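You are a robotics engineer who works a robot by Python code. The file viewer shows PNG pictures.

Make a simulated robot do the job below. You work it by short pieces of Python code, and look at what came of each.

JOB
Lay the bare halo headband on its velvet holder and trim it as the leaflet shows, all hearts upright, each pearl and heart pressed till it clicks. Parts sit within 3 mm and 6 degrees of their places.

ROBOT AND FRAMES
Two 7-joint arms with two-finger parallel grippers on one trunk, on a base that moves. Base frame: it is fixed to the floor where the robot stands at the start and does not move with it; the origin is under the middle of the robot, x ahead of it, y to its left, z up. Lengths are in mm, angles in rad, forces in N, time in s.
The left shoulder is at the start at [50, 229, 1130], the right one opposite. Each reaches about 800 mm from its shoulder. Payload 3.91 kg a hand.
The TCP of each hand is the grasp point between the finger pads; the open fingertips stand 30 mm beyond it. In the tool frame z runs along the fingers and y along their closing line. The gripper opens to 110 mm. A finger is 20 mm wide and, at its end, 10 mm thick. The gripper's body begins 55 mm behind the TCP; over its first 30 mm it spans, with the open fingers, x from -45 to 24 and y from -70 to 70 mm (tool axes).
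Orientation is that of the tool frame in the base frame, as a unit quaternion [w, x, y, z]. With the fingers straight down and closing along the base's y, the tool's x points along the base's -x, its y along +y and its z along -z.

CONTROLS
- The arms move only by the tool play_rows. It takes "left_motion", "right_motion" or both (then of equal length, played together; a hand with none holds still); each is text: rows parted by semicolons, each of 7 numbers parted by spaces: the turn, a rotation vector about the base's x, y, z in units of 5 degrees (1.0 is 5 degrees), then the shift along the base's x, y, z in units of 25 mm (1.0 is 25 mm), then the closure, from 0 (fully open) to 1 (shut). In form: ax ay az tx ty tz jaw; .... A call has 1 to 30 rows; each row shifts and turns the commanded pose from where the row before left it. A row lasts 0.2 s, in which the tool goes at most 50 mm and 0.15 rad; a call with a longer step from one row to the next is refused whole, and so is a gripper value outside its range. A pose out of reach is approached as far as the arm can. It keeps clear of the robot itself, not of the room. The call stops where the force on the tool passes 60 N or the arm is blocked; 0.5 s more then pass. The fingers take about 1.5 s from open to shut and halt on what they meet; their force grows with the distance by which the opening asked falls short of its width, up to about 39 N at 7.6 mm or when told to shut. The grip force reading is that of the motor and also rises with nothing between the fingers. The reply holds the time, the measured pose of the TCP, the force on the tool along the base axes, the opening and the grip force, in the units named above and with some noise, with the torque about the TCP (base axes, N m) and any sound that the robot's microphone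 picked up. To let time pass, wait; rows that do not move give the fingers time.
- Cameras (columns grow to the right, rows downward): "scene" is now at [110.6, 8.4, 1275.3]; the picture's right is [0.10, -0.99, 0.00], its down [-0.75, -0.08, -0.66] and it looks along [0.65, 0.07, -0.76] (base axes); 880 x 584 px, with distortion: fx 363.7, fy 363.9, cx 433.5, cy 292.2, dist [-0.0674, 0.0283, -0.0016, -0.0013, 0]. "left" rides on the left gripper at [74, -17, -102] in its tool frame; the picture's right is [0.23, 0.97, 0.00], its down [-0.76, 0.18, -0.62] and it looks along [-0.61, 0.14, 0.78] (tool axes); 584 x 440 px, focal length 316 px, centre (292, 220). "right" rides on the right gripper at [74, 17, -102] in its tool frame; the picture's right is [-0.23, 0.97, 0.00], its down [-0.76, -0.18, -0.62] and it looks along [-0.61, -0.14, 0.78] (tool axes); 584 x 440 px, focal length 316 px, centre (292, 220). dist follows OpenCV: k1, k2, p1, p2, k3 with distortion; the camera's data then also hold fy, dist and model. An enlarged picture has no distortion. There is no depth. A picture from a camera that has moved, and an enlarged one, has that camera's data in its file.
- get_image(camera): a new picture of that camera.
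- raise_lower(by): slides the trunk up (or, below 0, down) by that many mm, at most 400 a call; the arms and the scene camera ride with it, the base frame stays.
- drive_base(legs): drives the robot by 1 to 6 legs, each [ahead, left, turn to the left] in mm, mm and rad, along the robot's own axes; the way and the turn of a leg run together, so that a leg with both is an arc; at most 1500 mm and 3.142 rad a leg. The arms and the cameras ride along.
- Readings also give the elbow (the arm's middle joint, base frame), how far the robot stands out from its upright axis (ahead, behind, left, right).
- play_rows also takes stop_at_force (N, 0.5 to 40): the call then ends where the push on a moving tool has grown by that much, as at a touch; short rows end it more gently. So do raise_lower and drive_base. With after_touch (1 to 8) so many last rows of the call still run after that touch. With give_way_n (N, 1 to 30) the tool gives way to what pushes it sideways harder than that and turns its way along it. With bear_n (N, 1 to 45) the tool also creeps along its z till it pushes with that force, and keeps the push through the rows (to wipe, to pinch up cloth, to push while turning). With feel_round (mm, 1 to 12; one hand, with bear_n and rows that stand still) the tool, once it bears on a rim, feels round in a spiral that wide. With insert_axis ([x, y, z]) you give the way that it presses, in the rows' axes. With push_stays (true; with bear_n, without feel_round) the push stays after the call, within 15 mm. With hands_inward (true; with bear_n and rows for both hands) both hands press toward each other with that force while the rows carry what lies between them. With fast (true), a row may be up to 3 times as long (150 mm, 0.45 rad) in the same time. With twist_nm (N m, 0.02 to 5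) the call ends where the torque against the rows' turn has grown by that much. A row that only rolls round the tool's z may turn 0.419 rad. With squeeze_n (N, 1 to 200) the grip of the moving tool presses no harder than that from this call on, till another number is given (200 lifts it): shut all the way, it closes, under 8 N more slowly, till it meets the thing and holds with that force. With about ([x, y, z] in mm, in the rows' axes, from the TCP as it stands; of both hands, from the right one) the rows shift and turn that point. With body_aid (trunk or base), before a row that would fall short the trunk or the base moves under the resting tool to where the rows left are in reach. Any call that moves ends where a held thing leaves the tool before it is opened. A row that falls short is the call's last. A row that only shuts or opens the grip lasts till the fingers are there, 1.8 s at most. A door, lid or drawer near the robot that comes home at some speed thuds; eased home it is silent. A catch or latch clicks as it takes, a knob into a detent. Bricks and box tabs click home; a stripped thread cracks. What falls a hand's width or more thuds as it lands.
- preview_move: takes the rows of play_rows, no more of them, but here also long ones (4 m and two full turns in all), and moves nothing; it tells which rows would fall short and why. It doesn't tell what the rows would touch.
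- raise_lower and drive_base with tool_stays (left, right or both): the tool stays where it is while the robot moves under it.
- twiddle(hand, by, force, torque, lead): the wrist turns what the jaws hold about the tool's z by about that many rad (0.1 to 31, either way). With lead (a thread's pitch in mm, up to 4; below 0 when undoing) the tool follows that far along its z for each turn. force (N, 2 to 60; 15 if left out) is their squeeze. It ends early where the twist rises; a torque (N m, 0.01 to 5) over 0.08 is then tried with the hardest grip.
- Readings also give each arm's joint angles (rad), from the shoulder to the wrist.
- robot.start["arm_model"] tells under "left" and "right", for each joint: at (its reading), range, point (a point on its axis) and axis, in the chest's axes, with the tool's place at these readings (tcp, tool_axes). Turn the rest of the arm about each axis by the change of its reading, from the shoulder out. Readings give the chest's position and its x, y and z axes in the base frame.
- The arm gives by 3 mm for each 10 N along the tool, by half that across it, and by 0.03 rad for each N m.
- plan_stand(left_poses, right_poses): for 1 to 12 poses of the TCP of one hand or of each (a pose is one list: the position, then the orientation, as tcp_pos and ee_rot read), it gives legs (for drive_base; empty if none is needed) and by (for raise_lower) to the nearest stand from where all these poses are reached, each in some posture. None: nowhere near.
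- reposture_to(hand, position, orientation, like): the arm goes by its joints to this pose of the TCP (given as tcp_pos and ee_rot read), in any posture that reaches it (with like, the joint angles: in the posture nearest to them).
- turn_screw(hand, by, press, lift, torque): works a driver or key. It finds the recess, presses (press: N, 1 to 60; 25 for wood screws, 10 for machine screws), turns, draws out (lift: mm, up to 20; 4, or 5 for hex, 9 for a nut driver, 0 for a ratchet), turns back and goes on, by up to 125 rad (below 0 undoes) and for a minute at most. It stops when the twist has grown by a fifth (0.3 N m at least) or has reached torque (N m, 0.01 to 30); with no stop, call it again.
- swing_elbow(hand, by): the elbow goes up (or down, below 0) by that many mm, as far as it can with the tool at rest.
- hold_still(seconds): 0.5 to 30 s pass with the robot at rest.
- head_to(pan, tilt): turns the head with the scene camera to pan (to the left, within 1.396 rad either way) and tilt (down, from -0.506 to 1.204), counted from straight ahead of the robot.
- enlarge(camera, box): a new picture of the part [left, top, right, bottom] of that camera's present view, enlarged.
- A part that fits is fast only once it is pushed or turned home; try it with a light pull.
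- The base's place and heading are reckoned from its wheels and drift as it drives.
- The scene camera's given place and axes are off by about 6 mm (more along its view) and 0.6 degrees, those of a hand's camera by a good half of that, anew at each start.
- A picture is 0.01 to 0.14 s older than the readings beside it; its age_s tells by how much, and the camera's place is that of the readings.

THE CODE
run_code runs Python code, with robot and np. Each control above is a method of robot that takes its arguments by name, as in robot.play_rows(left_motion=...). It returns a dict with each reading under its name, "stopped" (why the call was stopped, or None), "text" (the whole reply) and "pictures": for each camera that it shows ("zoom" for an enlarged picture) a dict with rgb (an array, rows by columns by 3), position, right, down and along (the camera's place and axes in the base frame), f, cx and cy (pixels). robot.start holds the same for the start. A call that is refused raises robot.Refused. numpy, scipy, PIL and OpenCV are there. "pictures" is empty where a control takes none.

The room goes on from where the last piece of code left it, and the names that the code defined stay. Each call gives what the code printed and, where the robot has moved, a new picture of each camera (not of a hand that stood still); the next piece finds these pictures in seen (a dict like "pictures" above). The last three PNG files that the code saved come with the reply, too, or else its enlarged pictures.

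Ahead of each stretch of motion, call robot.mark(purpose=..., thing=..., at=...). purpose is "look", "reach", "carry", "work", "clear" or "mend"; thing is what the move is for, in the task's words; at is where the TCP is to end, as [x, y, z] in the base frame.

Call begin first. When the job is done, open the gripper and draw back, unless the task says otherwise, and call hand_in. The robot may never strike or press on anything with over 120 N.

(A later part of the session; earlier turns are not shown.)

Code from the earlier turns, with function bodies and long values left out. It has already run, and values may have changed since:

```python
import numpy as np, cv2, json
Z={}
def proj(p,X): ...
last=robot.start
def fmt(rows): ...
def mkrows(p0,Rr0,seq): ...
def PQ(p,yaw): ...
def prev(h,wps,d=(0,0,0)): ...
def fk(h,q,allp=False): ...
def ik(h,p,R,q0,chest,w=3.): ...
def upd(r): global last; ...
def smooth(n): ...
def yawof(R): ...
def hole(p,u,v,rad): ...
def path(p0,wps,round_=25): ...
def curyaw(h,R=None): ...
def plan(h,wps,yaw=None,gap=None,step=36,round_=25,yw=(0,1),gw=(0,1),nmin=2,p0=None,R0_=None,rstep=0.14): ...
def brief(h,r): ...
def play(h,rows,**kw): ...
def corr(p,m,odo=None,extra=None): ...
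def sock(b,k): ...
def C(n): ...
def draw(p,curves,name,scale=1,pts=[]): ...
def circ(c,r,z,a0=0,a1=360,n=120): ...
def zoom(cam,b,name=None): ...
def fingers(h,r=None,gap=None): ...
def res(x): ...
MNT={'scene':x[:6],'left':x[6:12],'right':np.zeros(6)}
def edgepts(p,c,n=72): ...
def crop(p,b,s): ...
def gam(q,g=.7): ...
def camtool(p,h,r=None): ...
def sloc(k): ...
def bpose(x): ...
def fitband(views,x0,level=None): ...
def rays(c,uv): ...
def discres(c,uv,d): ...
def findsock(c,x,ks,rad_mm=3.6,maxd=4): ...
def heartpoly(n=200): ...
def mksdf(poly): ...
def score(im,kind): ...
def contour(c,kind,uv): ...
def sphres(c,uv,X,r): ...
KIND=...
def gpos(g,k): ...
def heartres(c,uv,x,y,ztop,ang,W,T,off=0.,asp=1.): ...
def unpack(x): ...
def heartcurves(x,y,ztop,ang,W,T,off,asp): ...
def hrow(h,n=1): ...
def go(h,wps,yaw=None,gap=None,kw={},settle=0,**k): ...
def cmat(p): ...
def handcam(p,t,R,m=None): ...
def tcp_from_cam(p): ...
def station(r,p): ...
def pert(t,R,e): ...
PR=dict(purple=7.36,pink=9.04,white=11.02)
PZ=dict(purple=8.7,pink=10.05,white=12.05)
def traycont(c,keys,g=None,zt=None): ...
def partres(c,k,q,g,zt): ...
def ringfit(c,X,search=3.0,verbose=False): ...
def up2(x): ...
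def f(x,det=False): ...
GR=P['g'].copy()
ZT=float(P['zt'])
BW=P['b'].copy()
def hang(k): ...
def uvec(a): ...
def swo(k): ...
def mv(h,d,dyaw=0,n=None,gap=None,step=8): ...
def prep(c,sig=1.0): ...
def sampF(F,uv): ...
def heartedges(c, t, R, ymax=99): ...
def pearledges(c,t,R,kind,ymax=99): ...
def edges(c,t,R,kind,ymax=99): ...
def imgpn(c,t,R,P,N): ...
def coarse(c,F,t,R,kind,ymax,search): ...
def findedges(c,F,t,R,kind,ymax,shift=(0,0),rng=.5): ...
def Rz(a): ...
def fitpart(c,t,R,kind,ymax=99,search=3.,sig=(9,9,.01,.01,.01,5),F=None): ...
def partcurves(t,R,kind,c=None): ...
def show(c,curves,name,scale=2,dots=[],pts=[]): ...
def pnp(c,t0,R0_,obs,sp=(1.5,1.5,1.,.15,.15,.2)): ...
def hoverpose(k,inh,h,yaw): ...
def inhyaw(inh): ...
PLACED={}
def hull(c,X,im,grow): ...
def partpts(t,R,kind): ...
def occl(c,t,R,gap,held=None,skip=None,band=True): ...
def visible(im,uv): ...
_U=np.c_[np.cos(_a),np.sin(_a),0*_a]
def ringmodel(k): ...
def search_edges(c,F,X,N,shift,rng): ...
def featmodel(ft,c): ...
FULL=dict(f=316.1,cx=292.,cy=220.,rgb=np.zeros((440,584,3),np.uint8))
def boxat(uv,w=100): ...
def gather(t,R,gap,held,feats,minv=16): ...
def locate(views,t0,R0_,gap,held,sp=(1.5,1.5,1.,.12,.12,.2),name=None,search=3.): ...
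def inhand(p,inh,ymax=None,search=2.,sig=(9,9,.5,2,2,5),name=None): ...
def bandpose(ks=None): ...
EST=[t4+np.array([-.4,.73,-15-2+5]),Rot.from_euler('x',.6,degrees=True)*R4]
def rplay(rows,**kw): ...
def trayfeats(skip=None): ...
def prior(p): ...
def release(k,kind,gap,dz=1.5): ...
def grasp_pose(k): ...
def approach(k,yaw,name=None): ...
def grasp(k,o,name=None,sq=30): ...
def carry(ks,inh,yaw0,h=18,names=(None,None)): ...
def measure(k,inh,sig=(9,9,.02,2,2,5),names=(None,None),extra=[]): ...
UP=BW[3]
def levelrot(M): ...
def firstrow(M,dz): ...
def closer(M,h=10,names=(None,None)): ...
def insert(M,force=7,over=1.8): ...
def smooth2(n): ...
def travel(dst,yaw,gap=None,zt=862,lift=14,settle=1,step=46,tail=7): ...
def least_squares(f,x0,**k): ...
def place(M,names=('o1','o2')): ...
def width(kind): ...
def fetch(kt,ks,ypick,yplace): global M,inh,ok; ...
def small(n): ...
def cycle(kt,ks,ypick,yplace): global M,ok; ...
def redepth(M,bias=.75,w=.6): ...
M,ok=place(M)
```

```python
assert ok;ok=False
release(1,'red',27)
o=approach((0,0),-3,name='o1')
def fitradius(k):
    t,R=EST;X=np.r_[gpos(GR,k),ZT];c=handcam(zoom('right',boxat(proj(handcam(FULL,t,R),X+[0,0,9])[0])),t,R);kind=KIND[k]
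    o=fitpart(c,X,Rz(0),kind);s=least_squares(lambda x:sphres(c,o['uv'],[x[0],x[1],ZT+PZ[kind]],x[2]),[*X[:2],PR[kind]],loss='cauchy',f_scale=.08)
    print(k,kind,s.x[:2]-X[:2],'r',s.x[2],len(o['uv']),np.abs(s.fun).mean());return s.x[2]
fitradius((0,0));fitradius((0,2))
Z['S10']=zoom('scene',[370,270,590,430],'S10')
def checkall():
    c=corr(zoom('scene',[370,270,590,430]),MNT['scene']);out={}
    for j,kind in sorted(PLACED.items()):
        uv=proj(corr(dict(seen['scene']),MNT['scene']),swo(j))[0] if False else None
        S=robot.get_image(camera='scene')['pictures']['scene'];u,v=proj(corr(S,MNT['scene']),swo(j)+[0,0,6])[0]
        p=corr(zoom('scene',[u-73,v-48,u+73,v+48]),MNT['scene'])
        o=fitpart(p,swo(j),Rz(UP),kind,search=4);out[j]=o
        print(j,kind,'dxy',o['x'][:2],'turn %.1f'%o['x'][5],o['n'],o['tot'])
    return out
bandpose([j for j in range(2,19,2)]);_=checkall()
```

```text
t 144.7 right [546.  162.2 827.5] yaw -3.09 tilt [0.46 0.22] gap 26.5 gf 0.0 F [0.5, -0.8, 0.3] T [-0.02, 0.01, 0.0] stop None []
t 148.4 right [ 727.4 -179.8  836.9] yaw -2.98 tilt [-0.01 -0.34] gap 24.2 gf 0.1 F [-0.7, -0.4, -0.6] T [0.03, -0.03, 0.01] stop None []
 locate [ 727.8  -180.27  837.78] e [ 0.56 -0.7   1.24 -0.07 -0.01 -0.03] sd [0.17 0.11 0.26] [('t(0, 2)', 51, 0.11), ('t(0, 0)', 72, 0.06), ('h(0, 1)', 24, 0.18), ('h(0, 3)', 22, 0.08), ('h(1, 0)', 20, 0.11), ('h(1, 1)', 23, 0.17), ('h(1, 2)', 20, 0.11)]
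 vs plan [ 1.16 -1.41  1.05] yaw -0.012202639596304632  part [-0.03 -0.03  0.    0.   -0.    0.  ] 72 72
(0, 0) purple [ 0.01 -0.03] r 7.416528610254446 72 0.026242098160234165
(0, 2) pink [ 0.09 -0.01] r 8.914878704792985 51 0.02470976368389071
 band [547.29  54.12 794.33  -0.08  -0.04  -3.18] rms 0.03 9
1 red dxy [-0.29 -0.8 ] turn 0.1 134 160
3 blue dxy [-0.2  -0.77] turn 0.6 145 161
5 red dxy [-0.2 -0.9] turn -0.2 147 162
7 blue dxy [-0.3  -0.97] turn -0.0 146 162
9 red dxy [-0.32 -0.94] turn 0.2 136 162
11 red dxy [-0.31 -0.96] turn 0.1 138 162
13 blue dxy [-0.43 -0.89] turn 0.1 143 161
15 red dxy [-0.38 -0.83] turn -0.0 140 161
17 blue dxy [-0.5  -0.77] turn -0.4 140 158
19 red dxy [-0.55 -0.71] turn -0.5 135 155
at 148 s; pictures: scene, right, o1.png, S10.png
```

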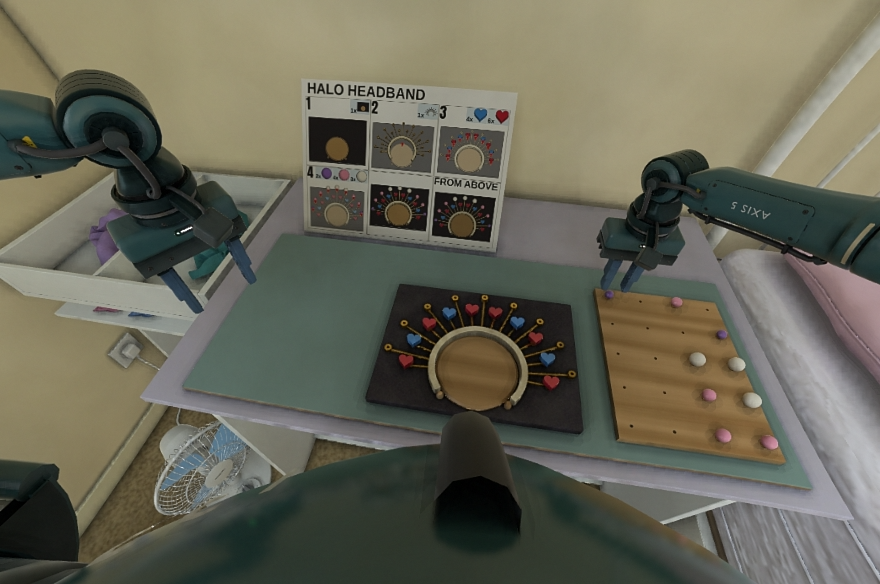

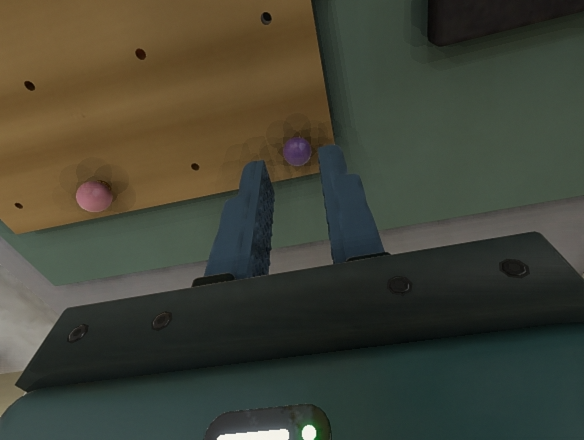

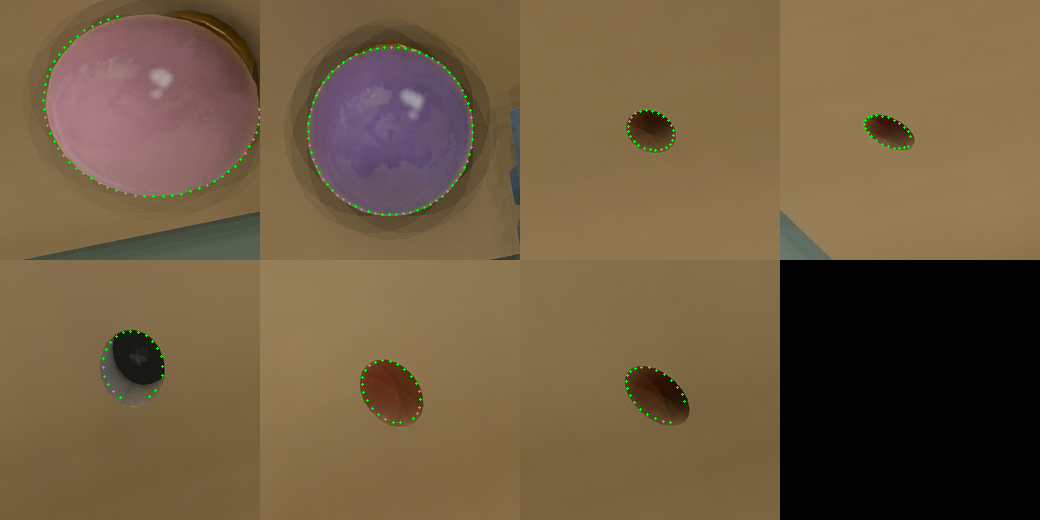

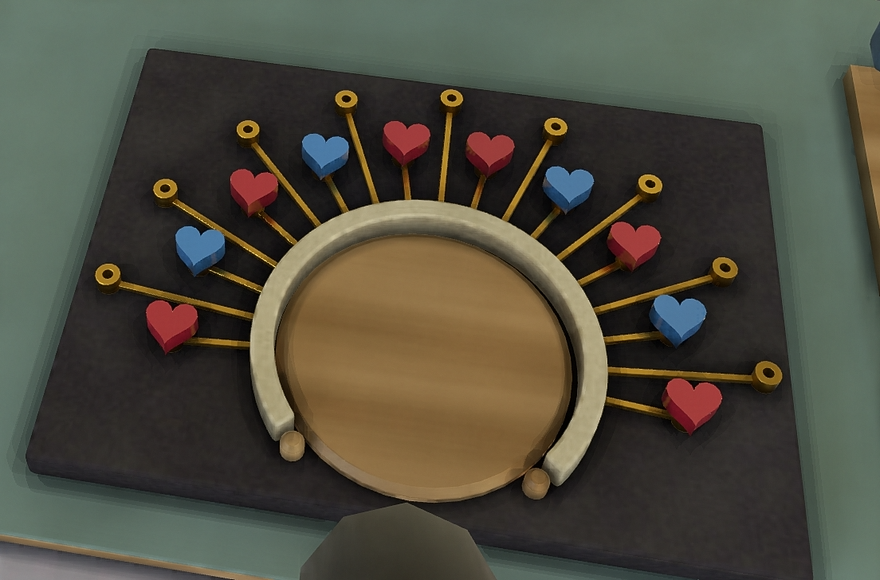

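```python
BW[:]=[547.3,54.0,794.5,-3.15];UP=BW[3]
PR.update(purple=7.42,pink=8.91,white=10.89);PZ.update(purple=8.55,pink=10.0,white=12.0)
_fm=featmodel
def featmodel(ft,c):
    if ft[0]=='hole': return np.r_[gpos(GR,ft[1]),ZT]+_U[::2]*2.37,_U[::2]
    return _fm(ft,c)
inh=grasp((0,0),o,name='o3')
print(last['right_finger_gap'])
assert abs(last['right_finger_gap']-14.8)<2.5
M=carry(2,inh,-3,names=('o1','o2'))
Z['S11']=zoom('scene',[350,310,430,370])
```

```text
t 150.3 right [ 725.7 -178.3  812.8] yaw -2.98 tilt [ 0.11 -0.12] gap 13.4 gf 25.3 F [0.0, -0.3, 0.0] T [0.0, 0.0, 0.02] stop None []
 locate [ 725.92 -178.18  813.51] e [-0.22  0.23 -0.13  0.04  0.02 -0.03] sd [0.13 0.14 0.29] [('t(0, 2)', 50, 0.05), ('h(0, 1)', 24, 0.04), ('h(1, 0)', 24, 0.03), ('h(1, 1)', 24, 0.06)]
 vs plan [-0.69  0.36 -1.06] hole in tool [-0.72 -0.57 32.49]
 inhand [-0.55  0.02 32.49] rpy [0.17 0.09 0.  ] n 29 31 rms 0.060
13.4
t 154.2 right [566.1 195.3 844.6] yaw -2.98 tilt [0.   0.11] gap 13.4 gf 25.5 F [0.0, 0.7, 0.5] T [0.0, -0.01, 0.0] stop None []
 inhand [-0.54 -0.02 32.49] rpy [0.17 0.09 0.  ] n 29 31 rms 0.047
 locate [566.68 194.02 844.07] e [-1.12 -0.49 -0.5   0.14 -0.02 -0.03] sd [0.14 0.08 0.26] [('r2', 30, 0.1), ('r4', 55, 0.09), ('p15', 94, 0.06), ('p13', 52, 0.08), ('p7', 25, 0.04), ('p3', 46, 0.07), ('p1', 135, 0.08)]
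 pin-socket [-2.63 -0.07 17.09] part rpy [ 0.39  0.06 -3.04] vs plan [-2.65 -0.19 -0.91]
at 154 s; pictures: scene, right, o3.png, o2.png, o1.png
```

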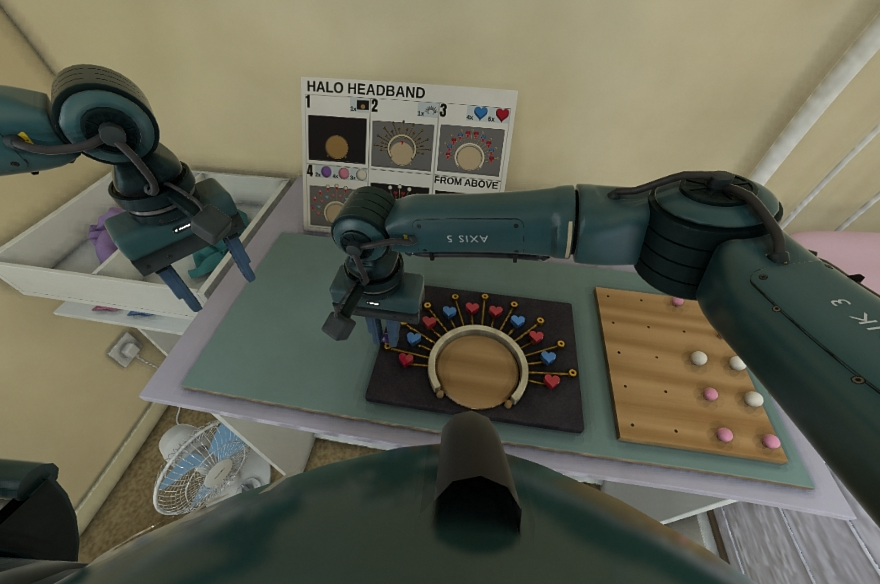

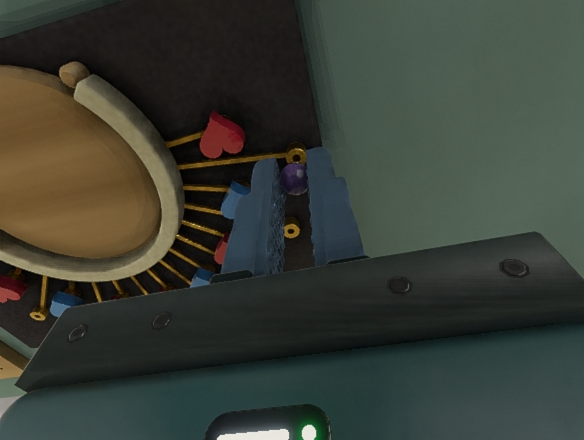

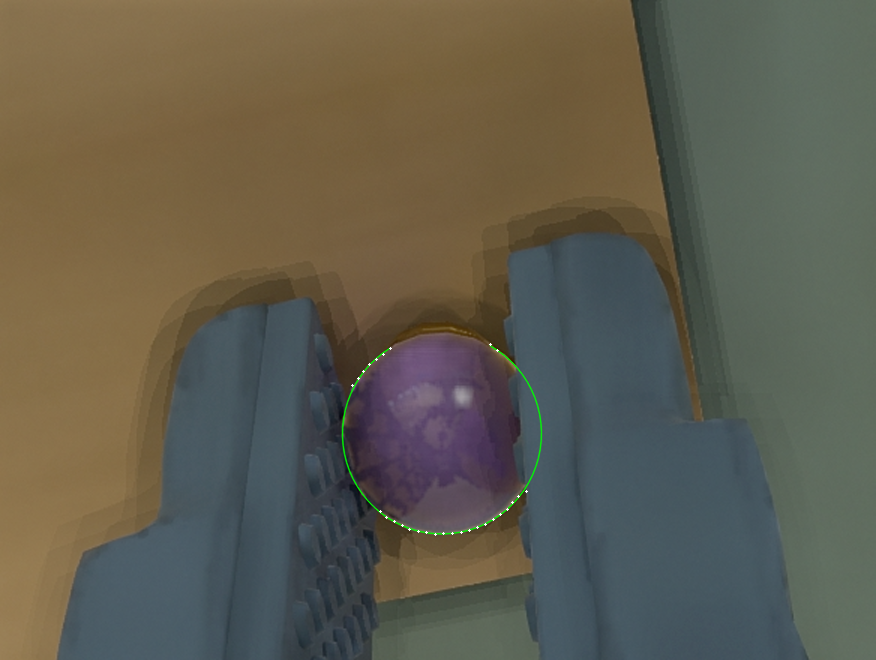

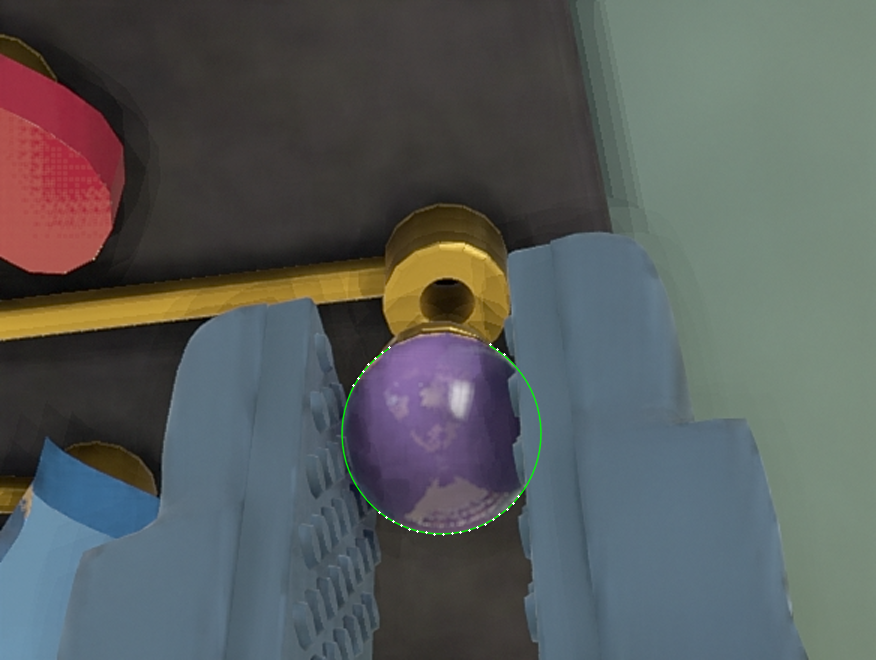

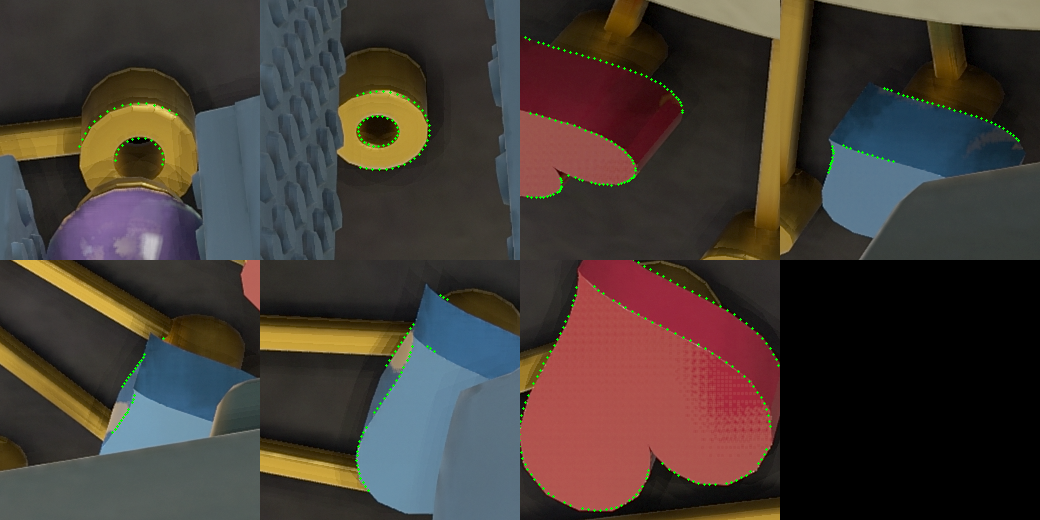

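```python
M,ok=place(M)
for n in('o1','o2'): small(n)
```

```text
t 154.9 right [570.1 194.6 838.3] yaw -2.98 tilt [0.   0.11] gap 13.4 gf 25.6 F [-0.1, 0.0, 0.0] T [0.02, 0.03, -0.01] stop None []
 inhand [-0.54 -0.02 32.49] rpy [0.17 0.09 0.  ] n 28 31 rms 0.049
 locate [570.77 193.92 836.74] e [ 0.83 -0.22 -0.51  0.14 -0.02 -0.06] sd [0.14 0.07 0.25] [('r2', 32, 0.07), ('r4', 45, 0.07), ('p15', 51, 0.06), ('p13', 28, 0.08), ('p7', 23, 0.16), ('p3', 54, 0.1), ('p1', 140, 0.08)]
 pin-socket [ 1.46 -0.17  9.75] part rpy [ 0.39  0.04 -3.08] vs plan [ 1.47 -0.32 -0.25]
t 156.3 right [568.6 195.4 827.7] yaw -2.98 tilt [ 0.11 -0.23] gap 13.4 gf 25.8 F [0.4, 1.3, 1.2] T [0.05, -0.08, 0.03] stop None [('heard', 'snap')]
 inhand [-0.55 -0.07 32.49] rpy [0.17 0.09 0.  ] n 29 31 rms 0.059
 locate [569.12 194.57 827.32] e [ 0.05 -0.11  1.21  0.01 -0.06 -0.07] sd [0.2  0.14 0.3 ] [('r4', 45, 0.07), ('p3', 47, 0.08), ('p1', 140, 0.07)]
 pin-socket [-0.13  0.16  0.34] part rpy [-0.01 -0.06 -3.1 ] vs plan [-0.18  0.32  2.14]
OK
at 156 s; pictures: scene, right, o1.png, o2.png
```

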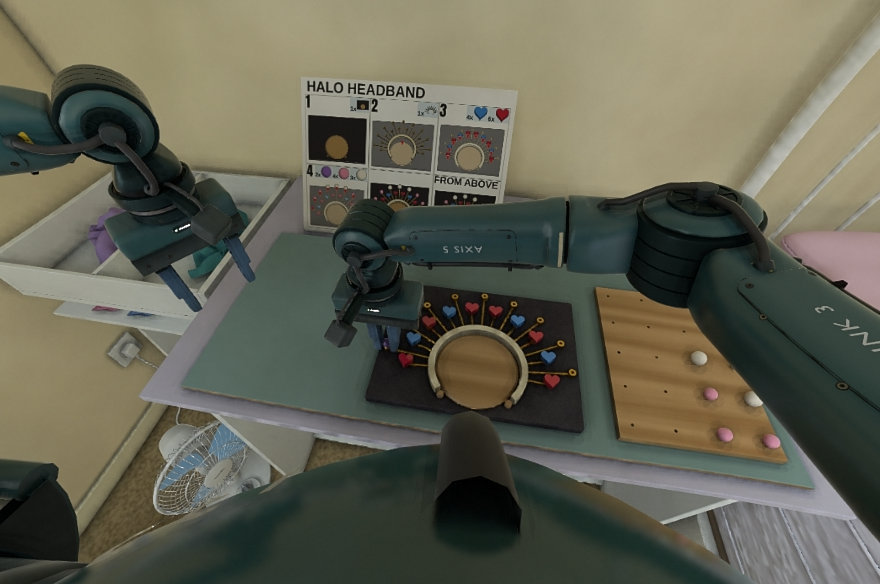

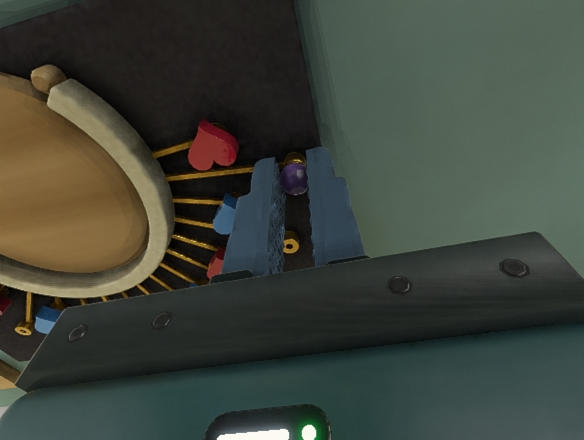

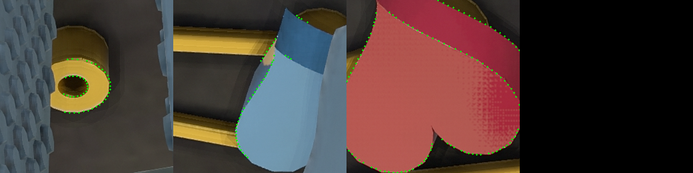

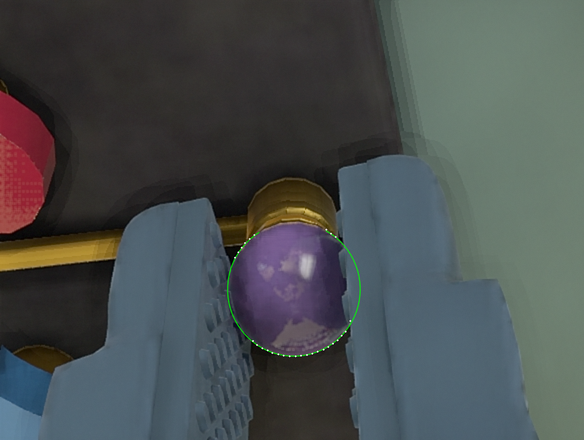

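```python
_travel=travel
def travel(dst,yaw,gap=None,zt=862,lift=14,**k): return _travel(dst,yaw,gap=gap,zt=zt+10,lift=16,**k)
def closer(M,h=10,names=(None,None),gain=.65):
    EST[0],EST[1]=M['t'],M['R'];dz=h-M['err'][2];N=dict(M);N['err']=M['err']*[gain,gain,1]
    r=rplay([firstrow(N,dz*.6),[0,0,0,0,0,dz*.4/25,1]]+hrow('right',1));brief('right',r)
    return measure(M['k'],M['inh'],names=names)
_approach=approach
def approach(k,yaw,name=None):
    o=_approach(k,yaw,name);plan_=grasp_pose(k)+[0,0,22];EST[0]=plan_+.65*(EST[0]-plan_);return o
cycle((0,2),4,-3,-3)
```

```text
t 157.0 right [568.6 195.1 827.6] yaw -2.98 tilt [ 0.22 -0.23] gap 20.4 gf 0.0 F [-0.3, -0.4, 0.3] T [-0.03, 0.01, -0.01] stop None []
t 161.8 right [ 721.3 -297.3  839.6] yaw -2.86 tilt [-0.12 -0.11] gap 27.4 gf 0.0 F [-0.7, -0.2, 0.0] T [0.03, 0.01, -0.01] stop None []
 locate [ 721.19 -297.39  839.26] e [ 0.27  0.39  0.59 -0.01  0.02 -0.03] sd [0.12 0.12 0.13] [('t(0, 2)', 72, 0.03), ('t(1, 3)', 72, 0.03), ('h(0, 0)', 24, 0.01), ('h(0, 1)', 24, 0.01), ('h(0, 3)', 24, 0.02), ('h(1, 2)', 23, 0.03)]
 vs plan [0.45 1.33 1.23] yaw 0.03314806522453573  part [-0.01 -0.03  0.    0.    0.   -0.  ] 72 72
t 163.6 right [ 721.  -298.3  816.2] yaw -2.86 tilt [-0.13 -0.68] gap 16.0 gf 29.1 F [-1.0, -0.6, -0.6] T [-0.01, 0.04, 0.03] stop None []
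 locate [ 721.34 -298.    816.79] e [ 0.31  0.36  0.91 -0.03  0.01 -0.03] sd [0.09 0.12 0.13] [('t(1, 3)', 61, 0.03), ('h(0, 0)', 24, 0.01), ('h(0, 1)', 24, 0.01), ('h(0, 3)', 24, 0.01), ('h(1, 2)', 23, 0.04)]
 vs plan [0.54 0.5  0.76] hole in tool [ 0.49 -0.46 35.77]
 inhand [ 0.24 -0.1  35.77] rpy [ 0.43 -0.09 -0.  ] n 33 33 rms 0.071
t 168.2 right [617.7 177.4 846.9] yaw -2.86 tilt [-0.01 -0.34] gap 16.0 gf 29.5 F [-0.1, -0.2, 0.2] T [-0.02, -0.04, 0.02] stop None []
 inhand [ 0.26 -0.12 35.76] rpy [ 0.43 -0.09 -0.  ] n 32 33 rms 0.077
 locate [618.31 176.83 847.25] e [ 0.02 -0.07 -0.17 -0.06 -0.04 -0.07] sd [0.09 0.05 0.18] [('r4', 49, 0.11), ('r10', 67, 0.07), ('r12', 67, 0.07), ('r14', 56, 0.08), ('p11', 137, 0.1), ('p9', 140, 0.11), ('p5', 115, 0.06), ('p13', 141, 0.06), ('p7', 135, 0.06), ('p3', 137, 0.07), ('p1', 72, 0.13), ('p2', 72, 0.03)]
 pin-socket [-0.53 -0.21 16.99] part rpy [ 0.17 -0.15 -3.  ] vs plan [-0.55 -0.04 -1.01]
t 168.8 right [618.7 177.9 841. ] yaw -2.86 tilt [-0.01 -0.34] gap 16.0 gf 29.9 F [-0.4, 0.6, 0.1] T [-0.01, 0.03, -0.01] stop None []
 inhand [ 0.25 -0.11 35.76] rpy [ 0.43 -0.09 -0.  ] n 33 33 rms 0.078
 locate [619.3  177.03 840.57] e [ 0.27 -0.43  0.24  0.06 -0.09 -0.09] sd [0.09 0.06 0.2 ] [('r4', 34, 0.1), ('r10', 65, 0.07), ('r12', 67, 0.09), ('p11', 139, 0.1), ('p9', 140, 0.09), ('p5', 112, 0.06), ('p13', 145, 0.04), ('p7', 131, 0.06), ('p3', 139, 0.07), ('p1', 67, 0.16), ('p2', 72, 0.03)]
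 pin-socket [ 0.48  0.   10.31] part rpy [ 0.18 -0.18 -3.  ] vs plan [ 0.57 -0.01  0.31]
t 170.4 right [616.9 177.9 830.2] yaw -2.86 tilt [ 0.1  -0.46] gap 16.0 gf 29.8 F [0.6, 1.0, 3.1] T [0.08, 0.0, 0.01] stop None [('heard', 'snap')]
 inhand [ 0.25 -0.12 35.76] rpy [ 0.43 -0.09 -0.  ] n 33 33 rms 0.085
 locate [619.08 177.17 829.66] e [ 0.88 -0.35  0.49 -0.1  -0.07 -0.31] sd [0.1  0.09 0.21] [('r12', 54, 0.09), ('p11', 144, 0.08), ('p9', 143, 0.08), ('p5', 98, 0.06), ('p13', 122, 0.04), ('p7', 134, 0.04), ('p3', 140, 0.07), ('p1', 77, 0.08), ('p2', 72, 0.07)]
 pin-socket [ 0.28 -0.06 -0.6 ] part rpy [-0.1  -0.22 -3.21] vs plan [0.18 0.07 1.2 ]
OK
at 170 s; pictures: scene, right, o3.png, o1.png, o2.png
```

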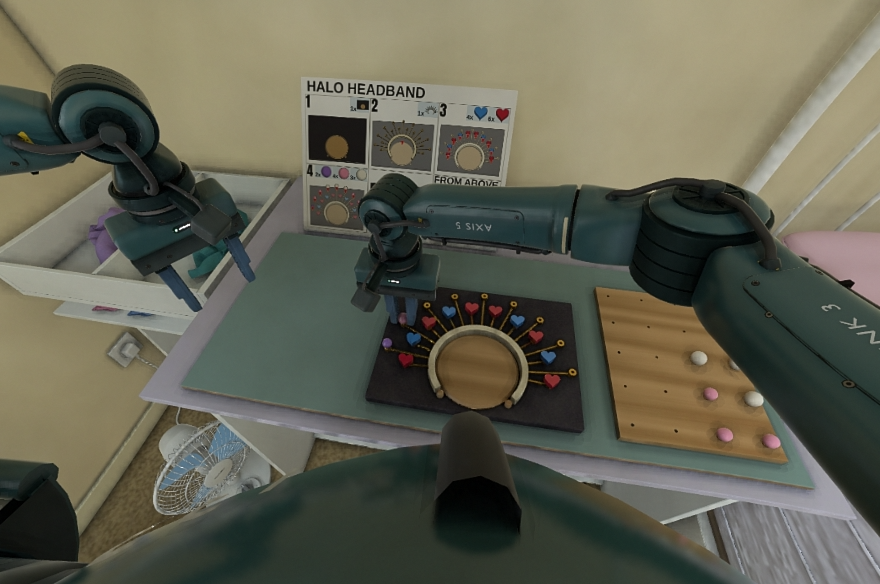

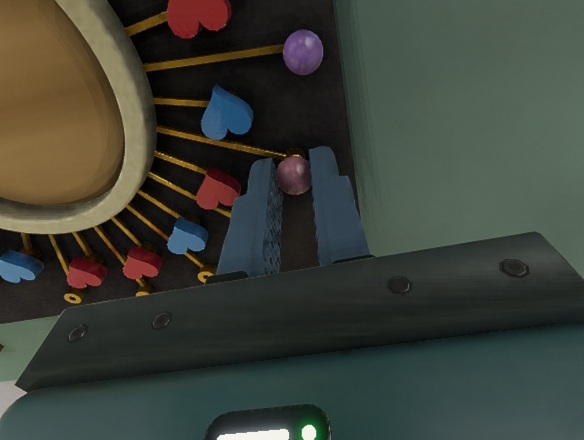

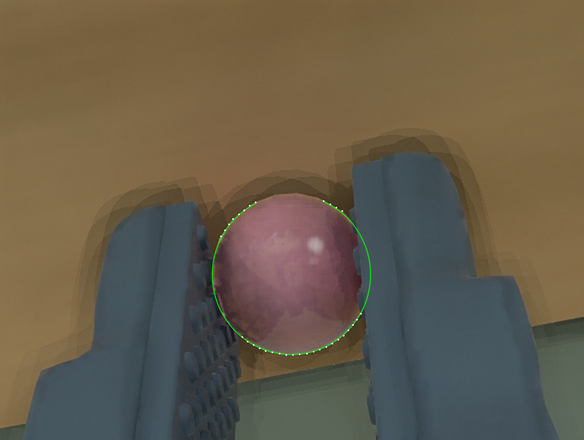

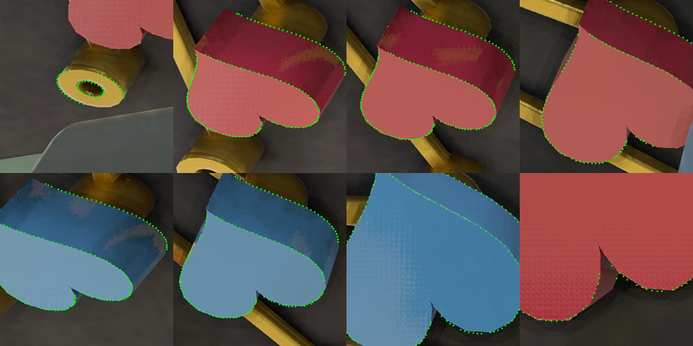

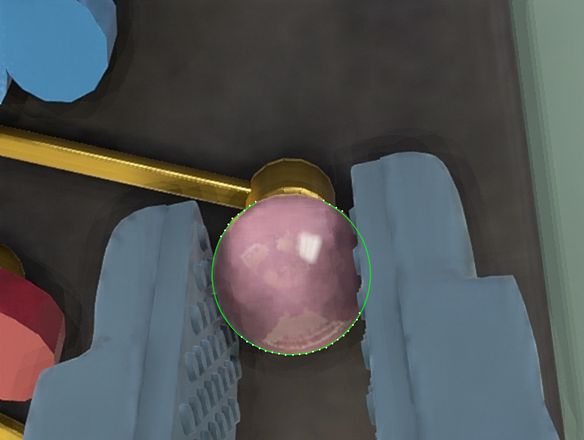

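```python
def fetch(kt,ks,ypick,yplace):
    global M,ok,inh
    assert ok;ok=False
    release(M['k'],M['inh']['kind'],width(M['inh']['kind'])+5.5)
    o=approach(kt,ypick)
    assert o['n']>.6*o['tot'] and np.abs(o['x'][:2]).max()<1.2
    inh=grasp(kt,o,name='o3')
    assert -3.6<last['right_finger_gap']-width(KIND[kt])<1
    M=carry(ks,inh,yplace,names=('o1','o2'))
    assert np.hypot(*M['err'][:2])<3.5 and np.linalg.norm(M['inh']['t']-inh['t'])<.6
cycle((3,2),6,-3,-3)
```

```text
t 171.1 right [616.8 177.7 830. ] yaw -2.86 tilt [ 0.1  -0.46] gap 23.3 gf 0.2 F [0.2, 0.2, 0.2] T [-0.01, 0.0, 0.01] stop None []
t 175.4 right [ 539.7 -289.4  839.1] yaw -2.86 tilt [ 0.11 -0.23] gap 26.9 gf 0.1 F [0.5, 1.0, 0.0] T [-0.01, 0.0, 0.0] stop None []
 locate [ 540.2  -289.74  839.59] e [-0.19  0.06  1.18 -0.01  0.05  0.05] sd [0.09 0.09 0.11] [('t(4, 3)', 72, 0.03), ('t(2, 2)', 45, 0.04), ('t(3, 2)', 72, 0.02), ('t(4, 2)', 72, 0.03), ('t(3, 3)', 58, 0.03), ('h(2, 0)', 24, 0.01), ('h(2, 1)', 24, 0.03), ('h(3, 1)', 24, 0.02), ('h(3, 0)', 24, 0.02)]
 vs plan [-0.76  0.12  1.56] yaw 0.16117290243595628  part [-0.03 -0.01  0.    0.   -0.   -0.  ] 72 72
t 177.3 right [ 540.5 -289.2  816.2] yaw -2.86 tilt [ 0.23 -0.12] gap 16.1 gf 29.8 F [0.9, 1.0, 0.1] T [-0.02, 0.0, 0.0] stop None []
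 locate [ 540.6  -289.96  816.52] e [-0.11 -0.36  0.7   0.01  0.04 -0.02] sd [0.07 0.08 0.11] [('t(4, 3)', 63, 0.03), ('t(4, 2)', 72, 0.03), ('t(3, 3)', 55, 0.04), ('h(2, 0)', 24, 0.02), ('h(2, 1)', 24, 0.03), ('h(3, 1)', 24, 0.01), ('h(3, 0)', 24, 0.02)]
 vs plan [-0.31 -0.37  0.5 ] hole in tool [-0.29  0.22 35.49]
 inhand [-0.32 -0.07 35.49] rpy [0.19 0.13 0.  ] n 33 33 rms 0.046
t 181.6 right [658.2 144.7 848.3] yaw -2.86 tilt [ 0.23 -0.12] gap 16.0 gf 29.4 F [0.0, -0.1, -0.4] T [-0.03, -0.03, -0.04] stop None []
 inhand [-0.34 -0.08 35.49] rpy [0.19 0.13 0.  ] n 33 33 rms 0.048
 locate [657.7  143.14 848.04] e [-0.01 -0.56  0.14 -0.04 -0.12 -0.23] sd [0.11 0.06 0.19] [('r6', 56, 0.1), ('r10', 63, 0.07), ('r12', 66, 0.08), ('p11', 145, 0.08), ('p9', 139, 0.08), ('p5', 135, 0.08), ('p13', 145, 0.05), ('p7', 140, 0.05), ('p4', 72, 0.04)]
 pin-socket [ 0.29 -0.16 18.05] part rpy [-0.01 -0.1  -3.13] vs plan [ 0.13 -0.02  0.05]
t 182.5 right [657.1 144.7 840.7] yaw -2.86 tilt [ 0.23 -0.12] gap 16.0 gf 29.7 F [0.3, 0.1, -0.9] T [-0.01, 0.02, 0.0] stop None []
 inhand [-0.32 -0.08 35.49] rpy [0.19 0.13 0.  ] n 33 33 rms 0.049
 locate [657.66 143.08 841.31] e [ 0.25 -0.76  0.96 -0.06 -0.08 -0.21] sd [0.1  0.06 0.19] [('r6', 38, 0.11), ('r10', 64, 0.07), ('r12', 66, 0.09), ('p11', 145, 0.07), ('p9', 142, 0.08), ('p5', 135, 0.07), ('p13', 146, 0.04), ('p7', 140, 0.05), ('p3', 26, 0.1), ('p4', 72, 0.04)]
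 pin-socket [ 0.25 -0.24 11.32] part rpy [-0.02 -0.13 -3.14] vs plan [ 0.11 -0.16  1.32]
t 184.3 right [657.9 144.7 830. ] yaw -2.86 tilt [ 0.23 -0.12] gap 16.0 gf 29.9 F [-0.6, -0.9, 1.1] T [0.02, -0.03, 0.04] stop stopped in row 6 (right hand): the force on the tool changed by as much as was asked; the commanded pose now lies on the row's line, as far along as the tool got [('heard', 'snap')]
 inhand [-0.32 -0.08 35.49] rpy [0.19 0.13 0.  ] n 33 33 rms 0.057
 locate [657.42 143.27 829.92] e [-0.3  -0.42  1.1  -0.02 -0.07  0.06] sd [0.09 0.07 0.2 ] [('r10', 60, 0.08), ('r12', 64, 0.08), ('p11', 140, 0.07), ('p9', 142, 0.07), ('p5', 137, 0.06), ('p13', 100, 0.05), ('p7', 140, 0.05), ('p3', 39, 0.09), ('p4', 72, 0.05)]
 pin-socket [ 0.01 -0.04 -0.07] part rpy [-0.02 -0.12 -2.9 ] vs plan [-0.04 -0.03  1.73]
OK
at 184 s; pictures: scene, right, o3.png, o1.png, o2.png
```

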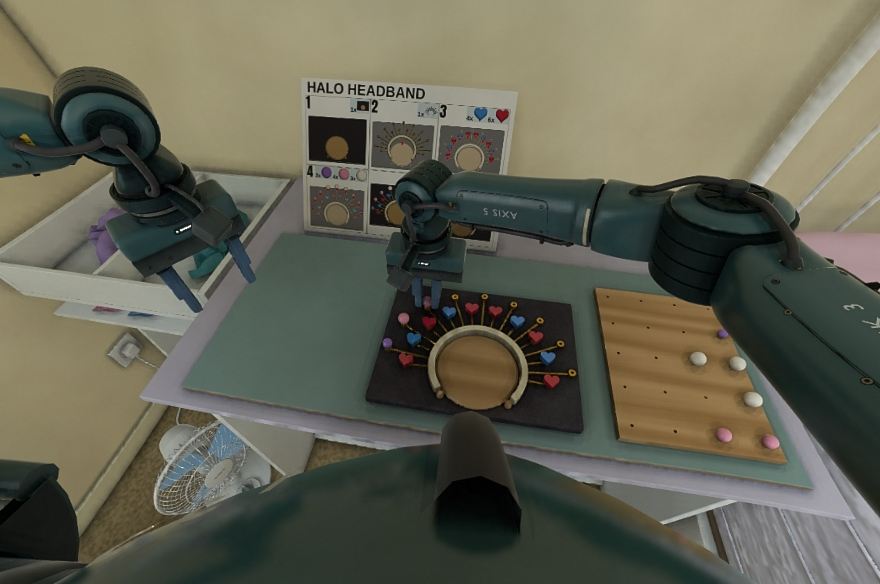

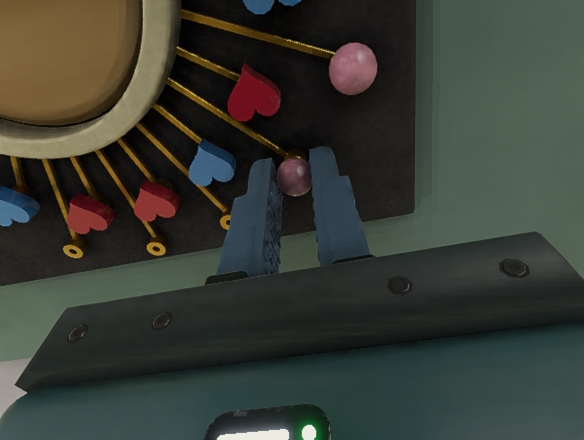

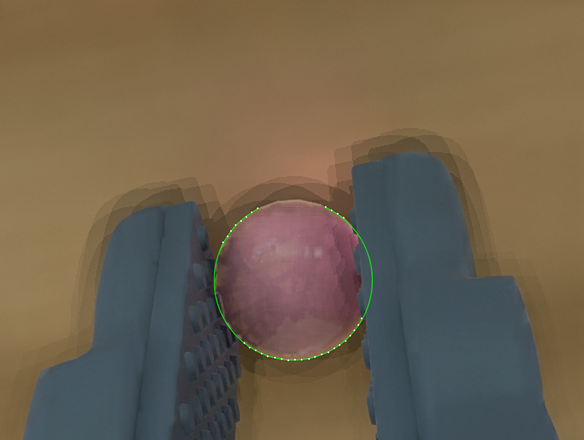

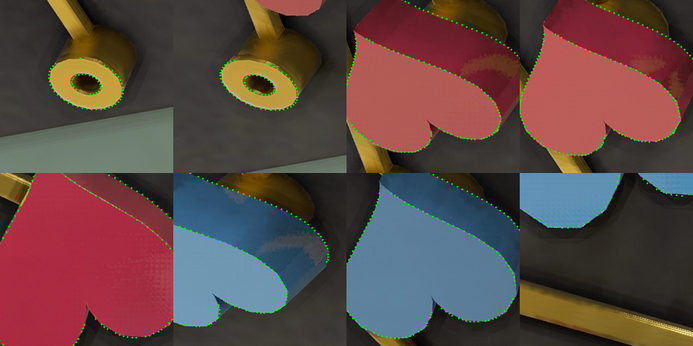

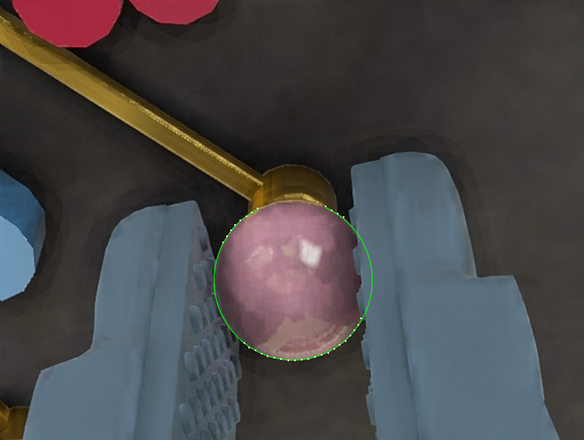

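```python
_release=release
def release(k,kind,gap,dz=1.5):
    if last['stopped']: EST[0]=M['t']-[0,0,.4];dz=.4
    _release(k,kind,gap,dz)
cycle((2,2),8,-3,-3)
```

```text
t 184.9 right [657.9 144.7 829.9] yaw -2.86 tilt [ 0.11 -0.12] gap 23.4 gf 0.0 F [-0.8, -0.6, -0.1] T [-0.01, 0.0, -0.04] stop None []
t 189.0 right [ 601.8 -292.1  841.7] yaw -2.75 tilt [-0.11  0.  ] gap 31.2 gf 0.1 F [0.6, -0.9, 0.4] T [0.0, 0.0, 0.01] stop None []
 locate [ 601.43 -292.63  841.63] e [ 0.04 -0.08  1.24 -0.02  0.06  0.12] sd [0.1  0.11 0.11] [('t(2, 2)', 72, 0.03), ('t(2, 3)', 58, 0.03), ('t(3, 3)', 72, 0.04), ('h(1, 0)', 24, 0.02), ('h(1, 2)', 24, 0.01), ('h(2, 0)', 24, 0.02), ('h(2, 1)', 24, 0.02), ('h(3, 2)', 23, 0.03)]
 vs plan [0.54 0.18 1.61] yaw 0.29191441038241805  part [-0.03 -0.01  0.   -0.   -0.   -0.  ] 72 72
t 190.9 right [ 601.6 -291.3  817.4] yaw -2.64 tilt [-0.11  0.  ] gap 20.0 gf 27.6 F [0.5, 0.1, 0.1] T [0.02, 0.0, -0.01] stop None []
 locate [ 601.38 -292.58  817.42] e [ 0.07 -0.58 -0.09 -0.02  0.06  0.01] sd [0.07 0.1  0.1 ] [('t(2, 3)', 55, 0.04), ('t(3, 3)', 64, 0.04), ('h(1, 0)', 24, 0.02), ('h(1, 1)', 24, 0.01), ('h(1, 2)', 24, 0.02), ('h(2, 0)', 24, 0.02), ('h(2, 1)', 24, 0.01), ('h(3, 2)', 24, 0.02)]
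 vs plan [ 0.43  0.02 -0.61] hole in tool [ 0.36 -0.2  36.39]
 inhand [ 0.42 -0.08 36.39] rpy [ 0.06 -0.13 -0.  ] n 35 35 rms 0.048
t 194.8 right [681.8  99.3 848. ] yaw -3.09 tilt [ 0.11 -0.23] gap 20.0 gf 27.9 F [0.1, 0.6, -0.3] T [0.01, -0.02, 0.03] stop None []
 inhand [ 0.43 -0.09 36.39] rpy [ 0.06 -0.13 -0.  ] n 34 35 rms 0.052
 locate [682.43  98.28 848.42] e [-0.17 -0.03  0.13 -0.08 -0.09 -0.08] sd [0.1  0.06 0.16] [('r8', 46, 0.08), ('r10', 67, 0.06), ('r12', 67, 0.06), ('r14', 65, 0.09), ('p11', 139, 0.09), ('p9', 136, 0.08), ('p5', 41, 0.08), ('p13', 146, 0.08), ('p7', 125, 0.07), ('p6', 72, 0.05)]
 pin-socket [-0.35  0.54 17.53] part rpy [-0.15 -0.3  -3.17] vs plan [-0.46  0.7  -0.47]
t 195.7 right [683.3  97.5 840.8] yaw -3.21 tilt [0.12 0.23] gap 20.0 gf 27.0 F [0.1, -0.1, -0.2] T [-0.02, 0.01, 0.01] stop None []
 inhand [ 0.43 -0.09 36.39] rpy [ 0.06 -0.13 -0.  ] n 35 35 rms 0.057
 locate [682.63  97.48 840.02] e [-0.38 -0.21 -0.41  0.01 -0.1  -0.03] sd [0.1  0.06 0.16] [('r8', 16, 0.04), ('r10', 67, 0.09), ('r12', 67, 0.07), ('r14', 61, 0.07), ('p11', 141, 0.08), ('p9', 140, 0.07), ('p5', 40, 0.09), ('p13', 148, 0.07), ('p7', 125, 0.07), ('p6', 72, 0.05)]
 pin-socket [-0.14 -0.04  9.13] part rpy [ 0.18 -0.3  -3.22] vs plan [-0.15 -0.39 -0.87]
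t 197.3 right [684.1  97.8 831. ] yaw -3.21 tilt [0.   0.11] gap 20.0 gf 26.9 F [0.2, -0.4, 5.6] T [-0.13, 0.08, 0.0] stop None [('heard', 'snap')]
 inhand [ 0.43 -0.1  36.39] rpy [ 0.06 -0.13 -0.  ] n 35 35 rms 0.058
 locate [682.78  97.56 831.02] e [-0.71 -0.09  1.07 -0.04 -0.09 -0.03] sd [0.09 0.06 0.16] [('r10', 67, 0.09), ('r12', 63, 0.08), ('r14', 42, 0.09), ('p11', 144, 0.06), ('p9', 140, 0.08), ('p5', 43, 0.06), ('p13', 149, 0.06), ('p7', 128, 0.06), ('p6', 72, 0.06)]
 pin-socket [-0.04 -0.04  0.13] part rpy [ 0.07 -0.22 -3.23] vs plan [-0.12 -0.02  1.93]
OK
at 197 s; pictures: scene, right, o3.png, o1.png, o2.png
```

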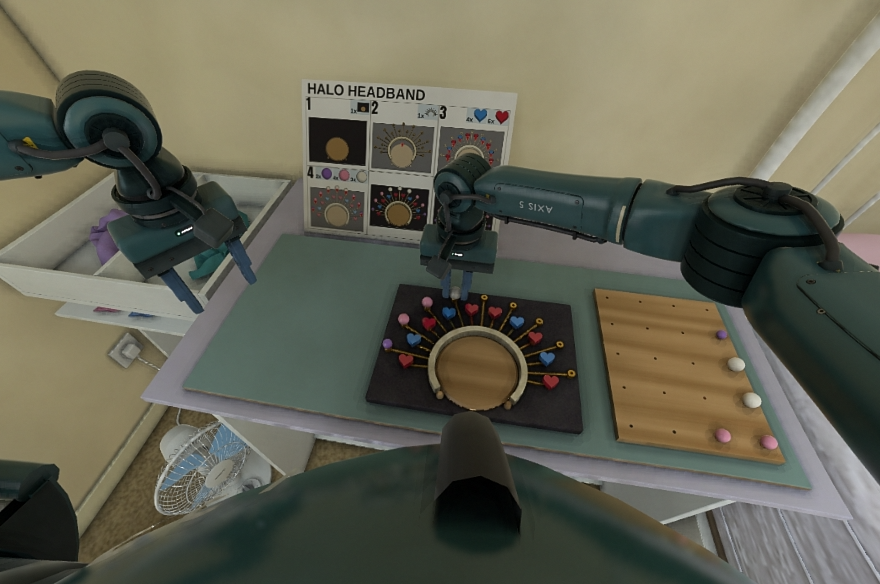

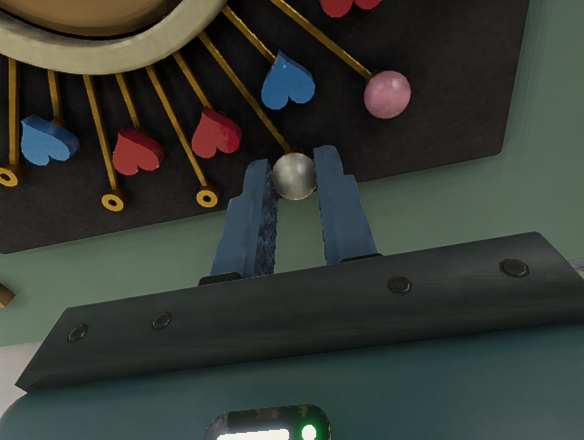

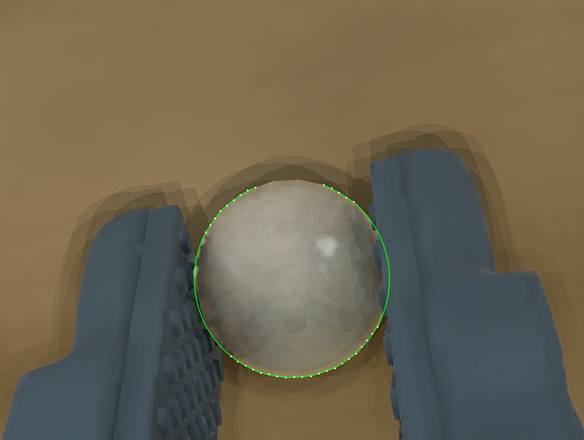

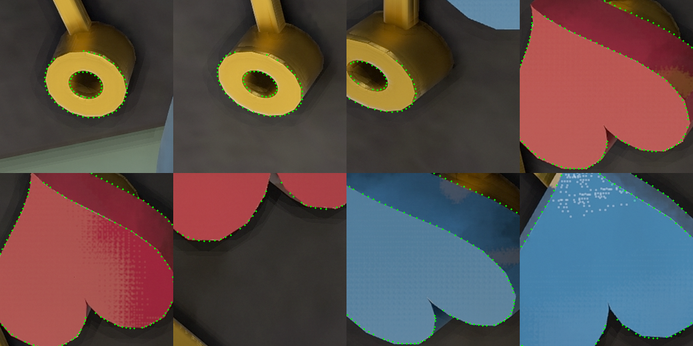

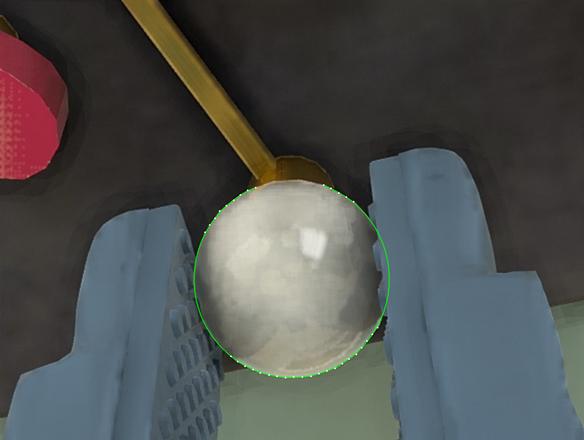

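```python
cycle((2,3),10,-3,-3)
```

```text
t 198.2 right [684.8  98.1 830.5] yaw -3.21 tilt [0. 0.] gap 27.3 gf 0.1 F [0.1, 0.2, -0.5] T [-0.01, 0.02, 0.03] stop None []
t 202.6 right [ 598.6 -352.7  840. ] yaw -2.63 tilt [-0.34  0.12] gap 30.3 gf 0.1 F [-1.3, 0.3, 0.6] T [0.01, 0.01, -0.03] stop None []
 locate [ 600.01 -352.67  840.82] e [1.38 0.05 0.8  0.04 0.05 0.12] sd [0.12 0.11 0.21] [('t(1, 3)', 54, 0.03), ('t(2, 3)', 72, 0.03), ('t(3, 3)', 51, 0.05), ('h(1, 1)', 23, 0.04), ('h(2, 1)', 24, 0.06), ('h(2, 2)', 24, 0.04)]
 vs plan [2.07 0.07 0.8 ] yaw 0.3864379330026644  part [-0.04 -0.    0.   -0.   -0.    0.  ] 72 72
t 204.5 right [ 597.8 -351.2  818.4] yaw -2.64 tilt [-0.46  0.01] gap 20.0 gf 26.8 F [0.7, -0.2, 0.8] T [0.0, 0.01, -0.03] stop None []
 locate [ 597.83 -352.31  818.67] e [-0.13 -0.04  0.67  0.04  0.03 -0.03] sd [0.12 0.1  0.24] [('t(3, 3)', 59, 0.03), ('h(1, 1)', 24, 0.01), ('h(1, 2)', 24, 0.04), ('h(2, 1)', 24, 0.04), ('h(2, 2)', 24, 0.02)]
 vs plan [-0.23  0.28  0.65] hole in tool [-0.39 -0.47 37.64]
 inhand [-0.45 -0.1  37.64] rpy [-0.02 -0.37  0.  ] n 35 35 rms 0.050
t 208.6 right [688.8  47.5 851. ] yaw -3.21 tilt [0.   0.11] gap 20.0 gf 26.7 F [0.4, 0.4, -0.3] T [-0.01, -0.04, 0.03] stop None []
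 inhand [-0.44 -0.11 37.64] rpy [-0.02 -0.37  0.  ] n 34 35 rms 0.055
 locate [688.63  45.43 850.48] e [-0.34 -1.17  0.08 -0.12 -0.06 -0.23] sd [0.1  0.08 0.11] [('r10', 53, 0.09), ('r12', 67, 0.08), ('r14', 67, 0.1), ('p15', 148, 0.06), ('p11', 135, 0.09), ('p9', 124, 0.1), ('p13', 145, 0.05), ('p7', 109, 0.06), ('p6', 63, 0.07), ('p8', 72, 0.06)]
 pin-socket [ 0.03 -0.96 18.34] part rpy [-0.1  -0.43 -3.4 ] vs plan [-0.02 -0.89  0.34]
t 209.4 right [688.4  45.6 843.5] yaw -3.21 tilt [ 0.11 -0.  ] gap 20.0 gf 27.1 F [0.6, -0.1, -0.4] T [-0.02, -0.02, -0.03] stop None []
 inhand [-0.44 -0.09 37.64] rpy [-0.02 -0.37  0.  ] n 35 35 rms 0.063
 locate [687.72  45.84 842.17] e [-0.97 -0.1  -0.04 -0.11 -0.08 -0.07] sd [0.09 0.08 0.11] [('r12', 67, 0.08), ('r14', 67, 0.1), ('p15', 149, 0.07), ('p11', 135, 0.08), ('p9', 135, 0.1), ('p13', 146, 0.06), ('p7', 120, 0.04), ('p6', 61, 0.05), ('p8', 72, 0.05)]
 pin-socket [-0.84 -0.59 10.03] part rpy [-0.18 -0.46 -3.39] vs plan [-1.06 -0.16  0.03]
t 210.7 right [689.7  47.5 833.4] yaw -3.21 tilt [-0.23 -0.11] gap 20.0 gf 27.1 F [-0.2, -1.1, 3.8] T [0.0, 0.02, -0.02] stop None [('heard', 'snap')]
 inhand [-0.44 -0.11 37.64] rpy [-0.02 -0.37  0.  ] n 35 35 rms 0.063
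 locate [688.78  46.42 832.3 ] e [-0.26 -0.51  0.69 -0.07 -0.02 -0.13] sd [0.07 0.07 0.11] [('r12', 67, 0.08), ('r14', 66, 0.1), ('p15', 150, 0.05), ('p11', 138, 0.08), ('p9', 139, 0.08), ('p13', 146, 0.04), ('p7', 120, 0.04), ('p6', 59, 0.07), ('p8', 67, 0.06)]
 pin-socket [-0.03 -0.04  0.16] part rpy [-0.21 -0.12 -3.42] vs plan [0.01 0.07 1.96]
OK
at 211 s; pictures: scene, right, o3.png, o1.png, o2.png
```

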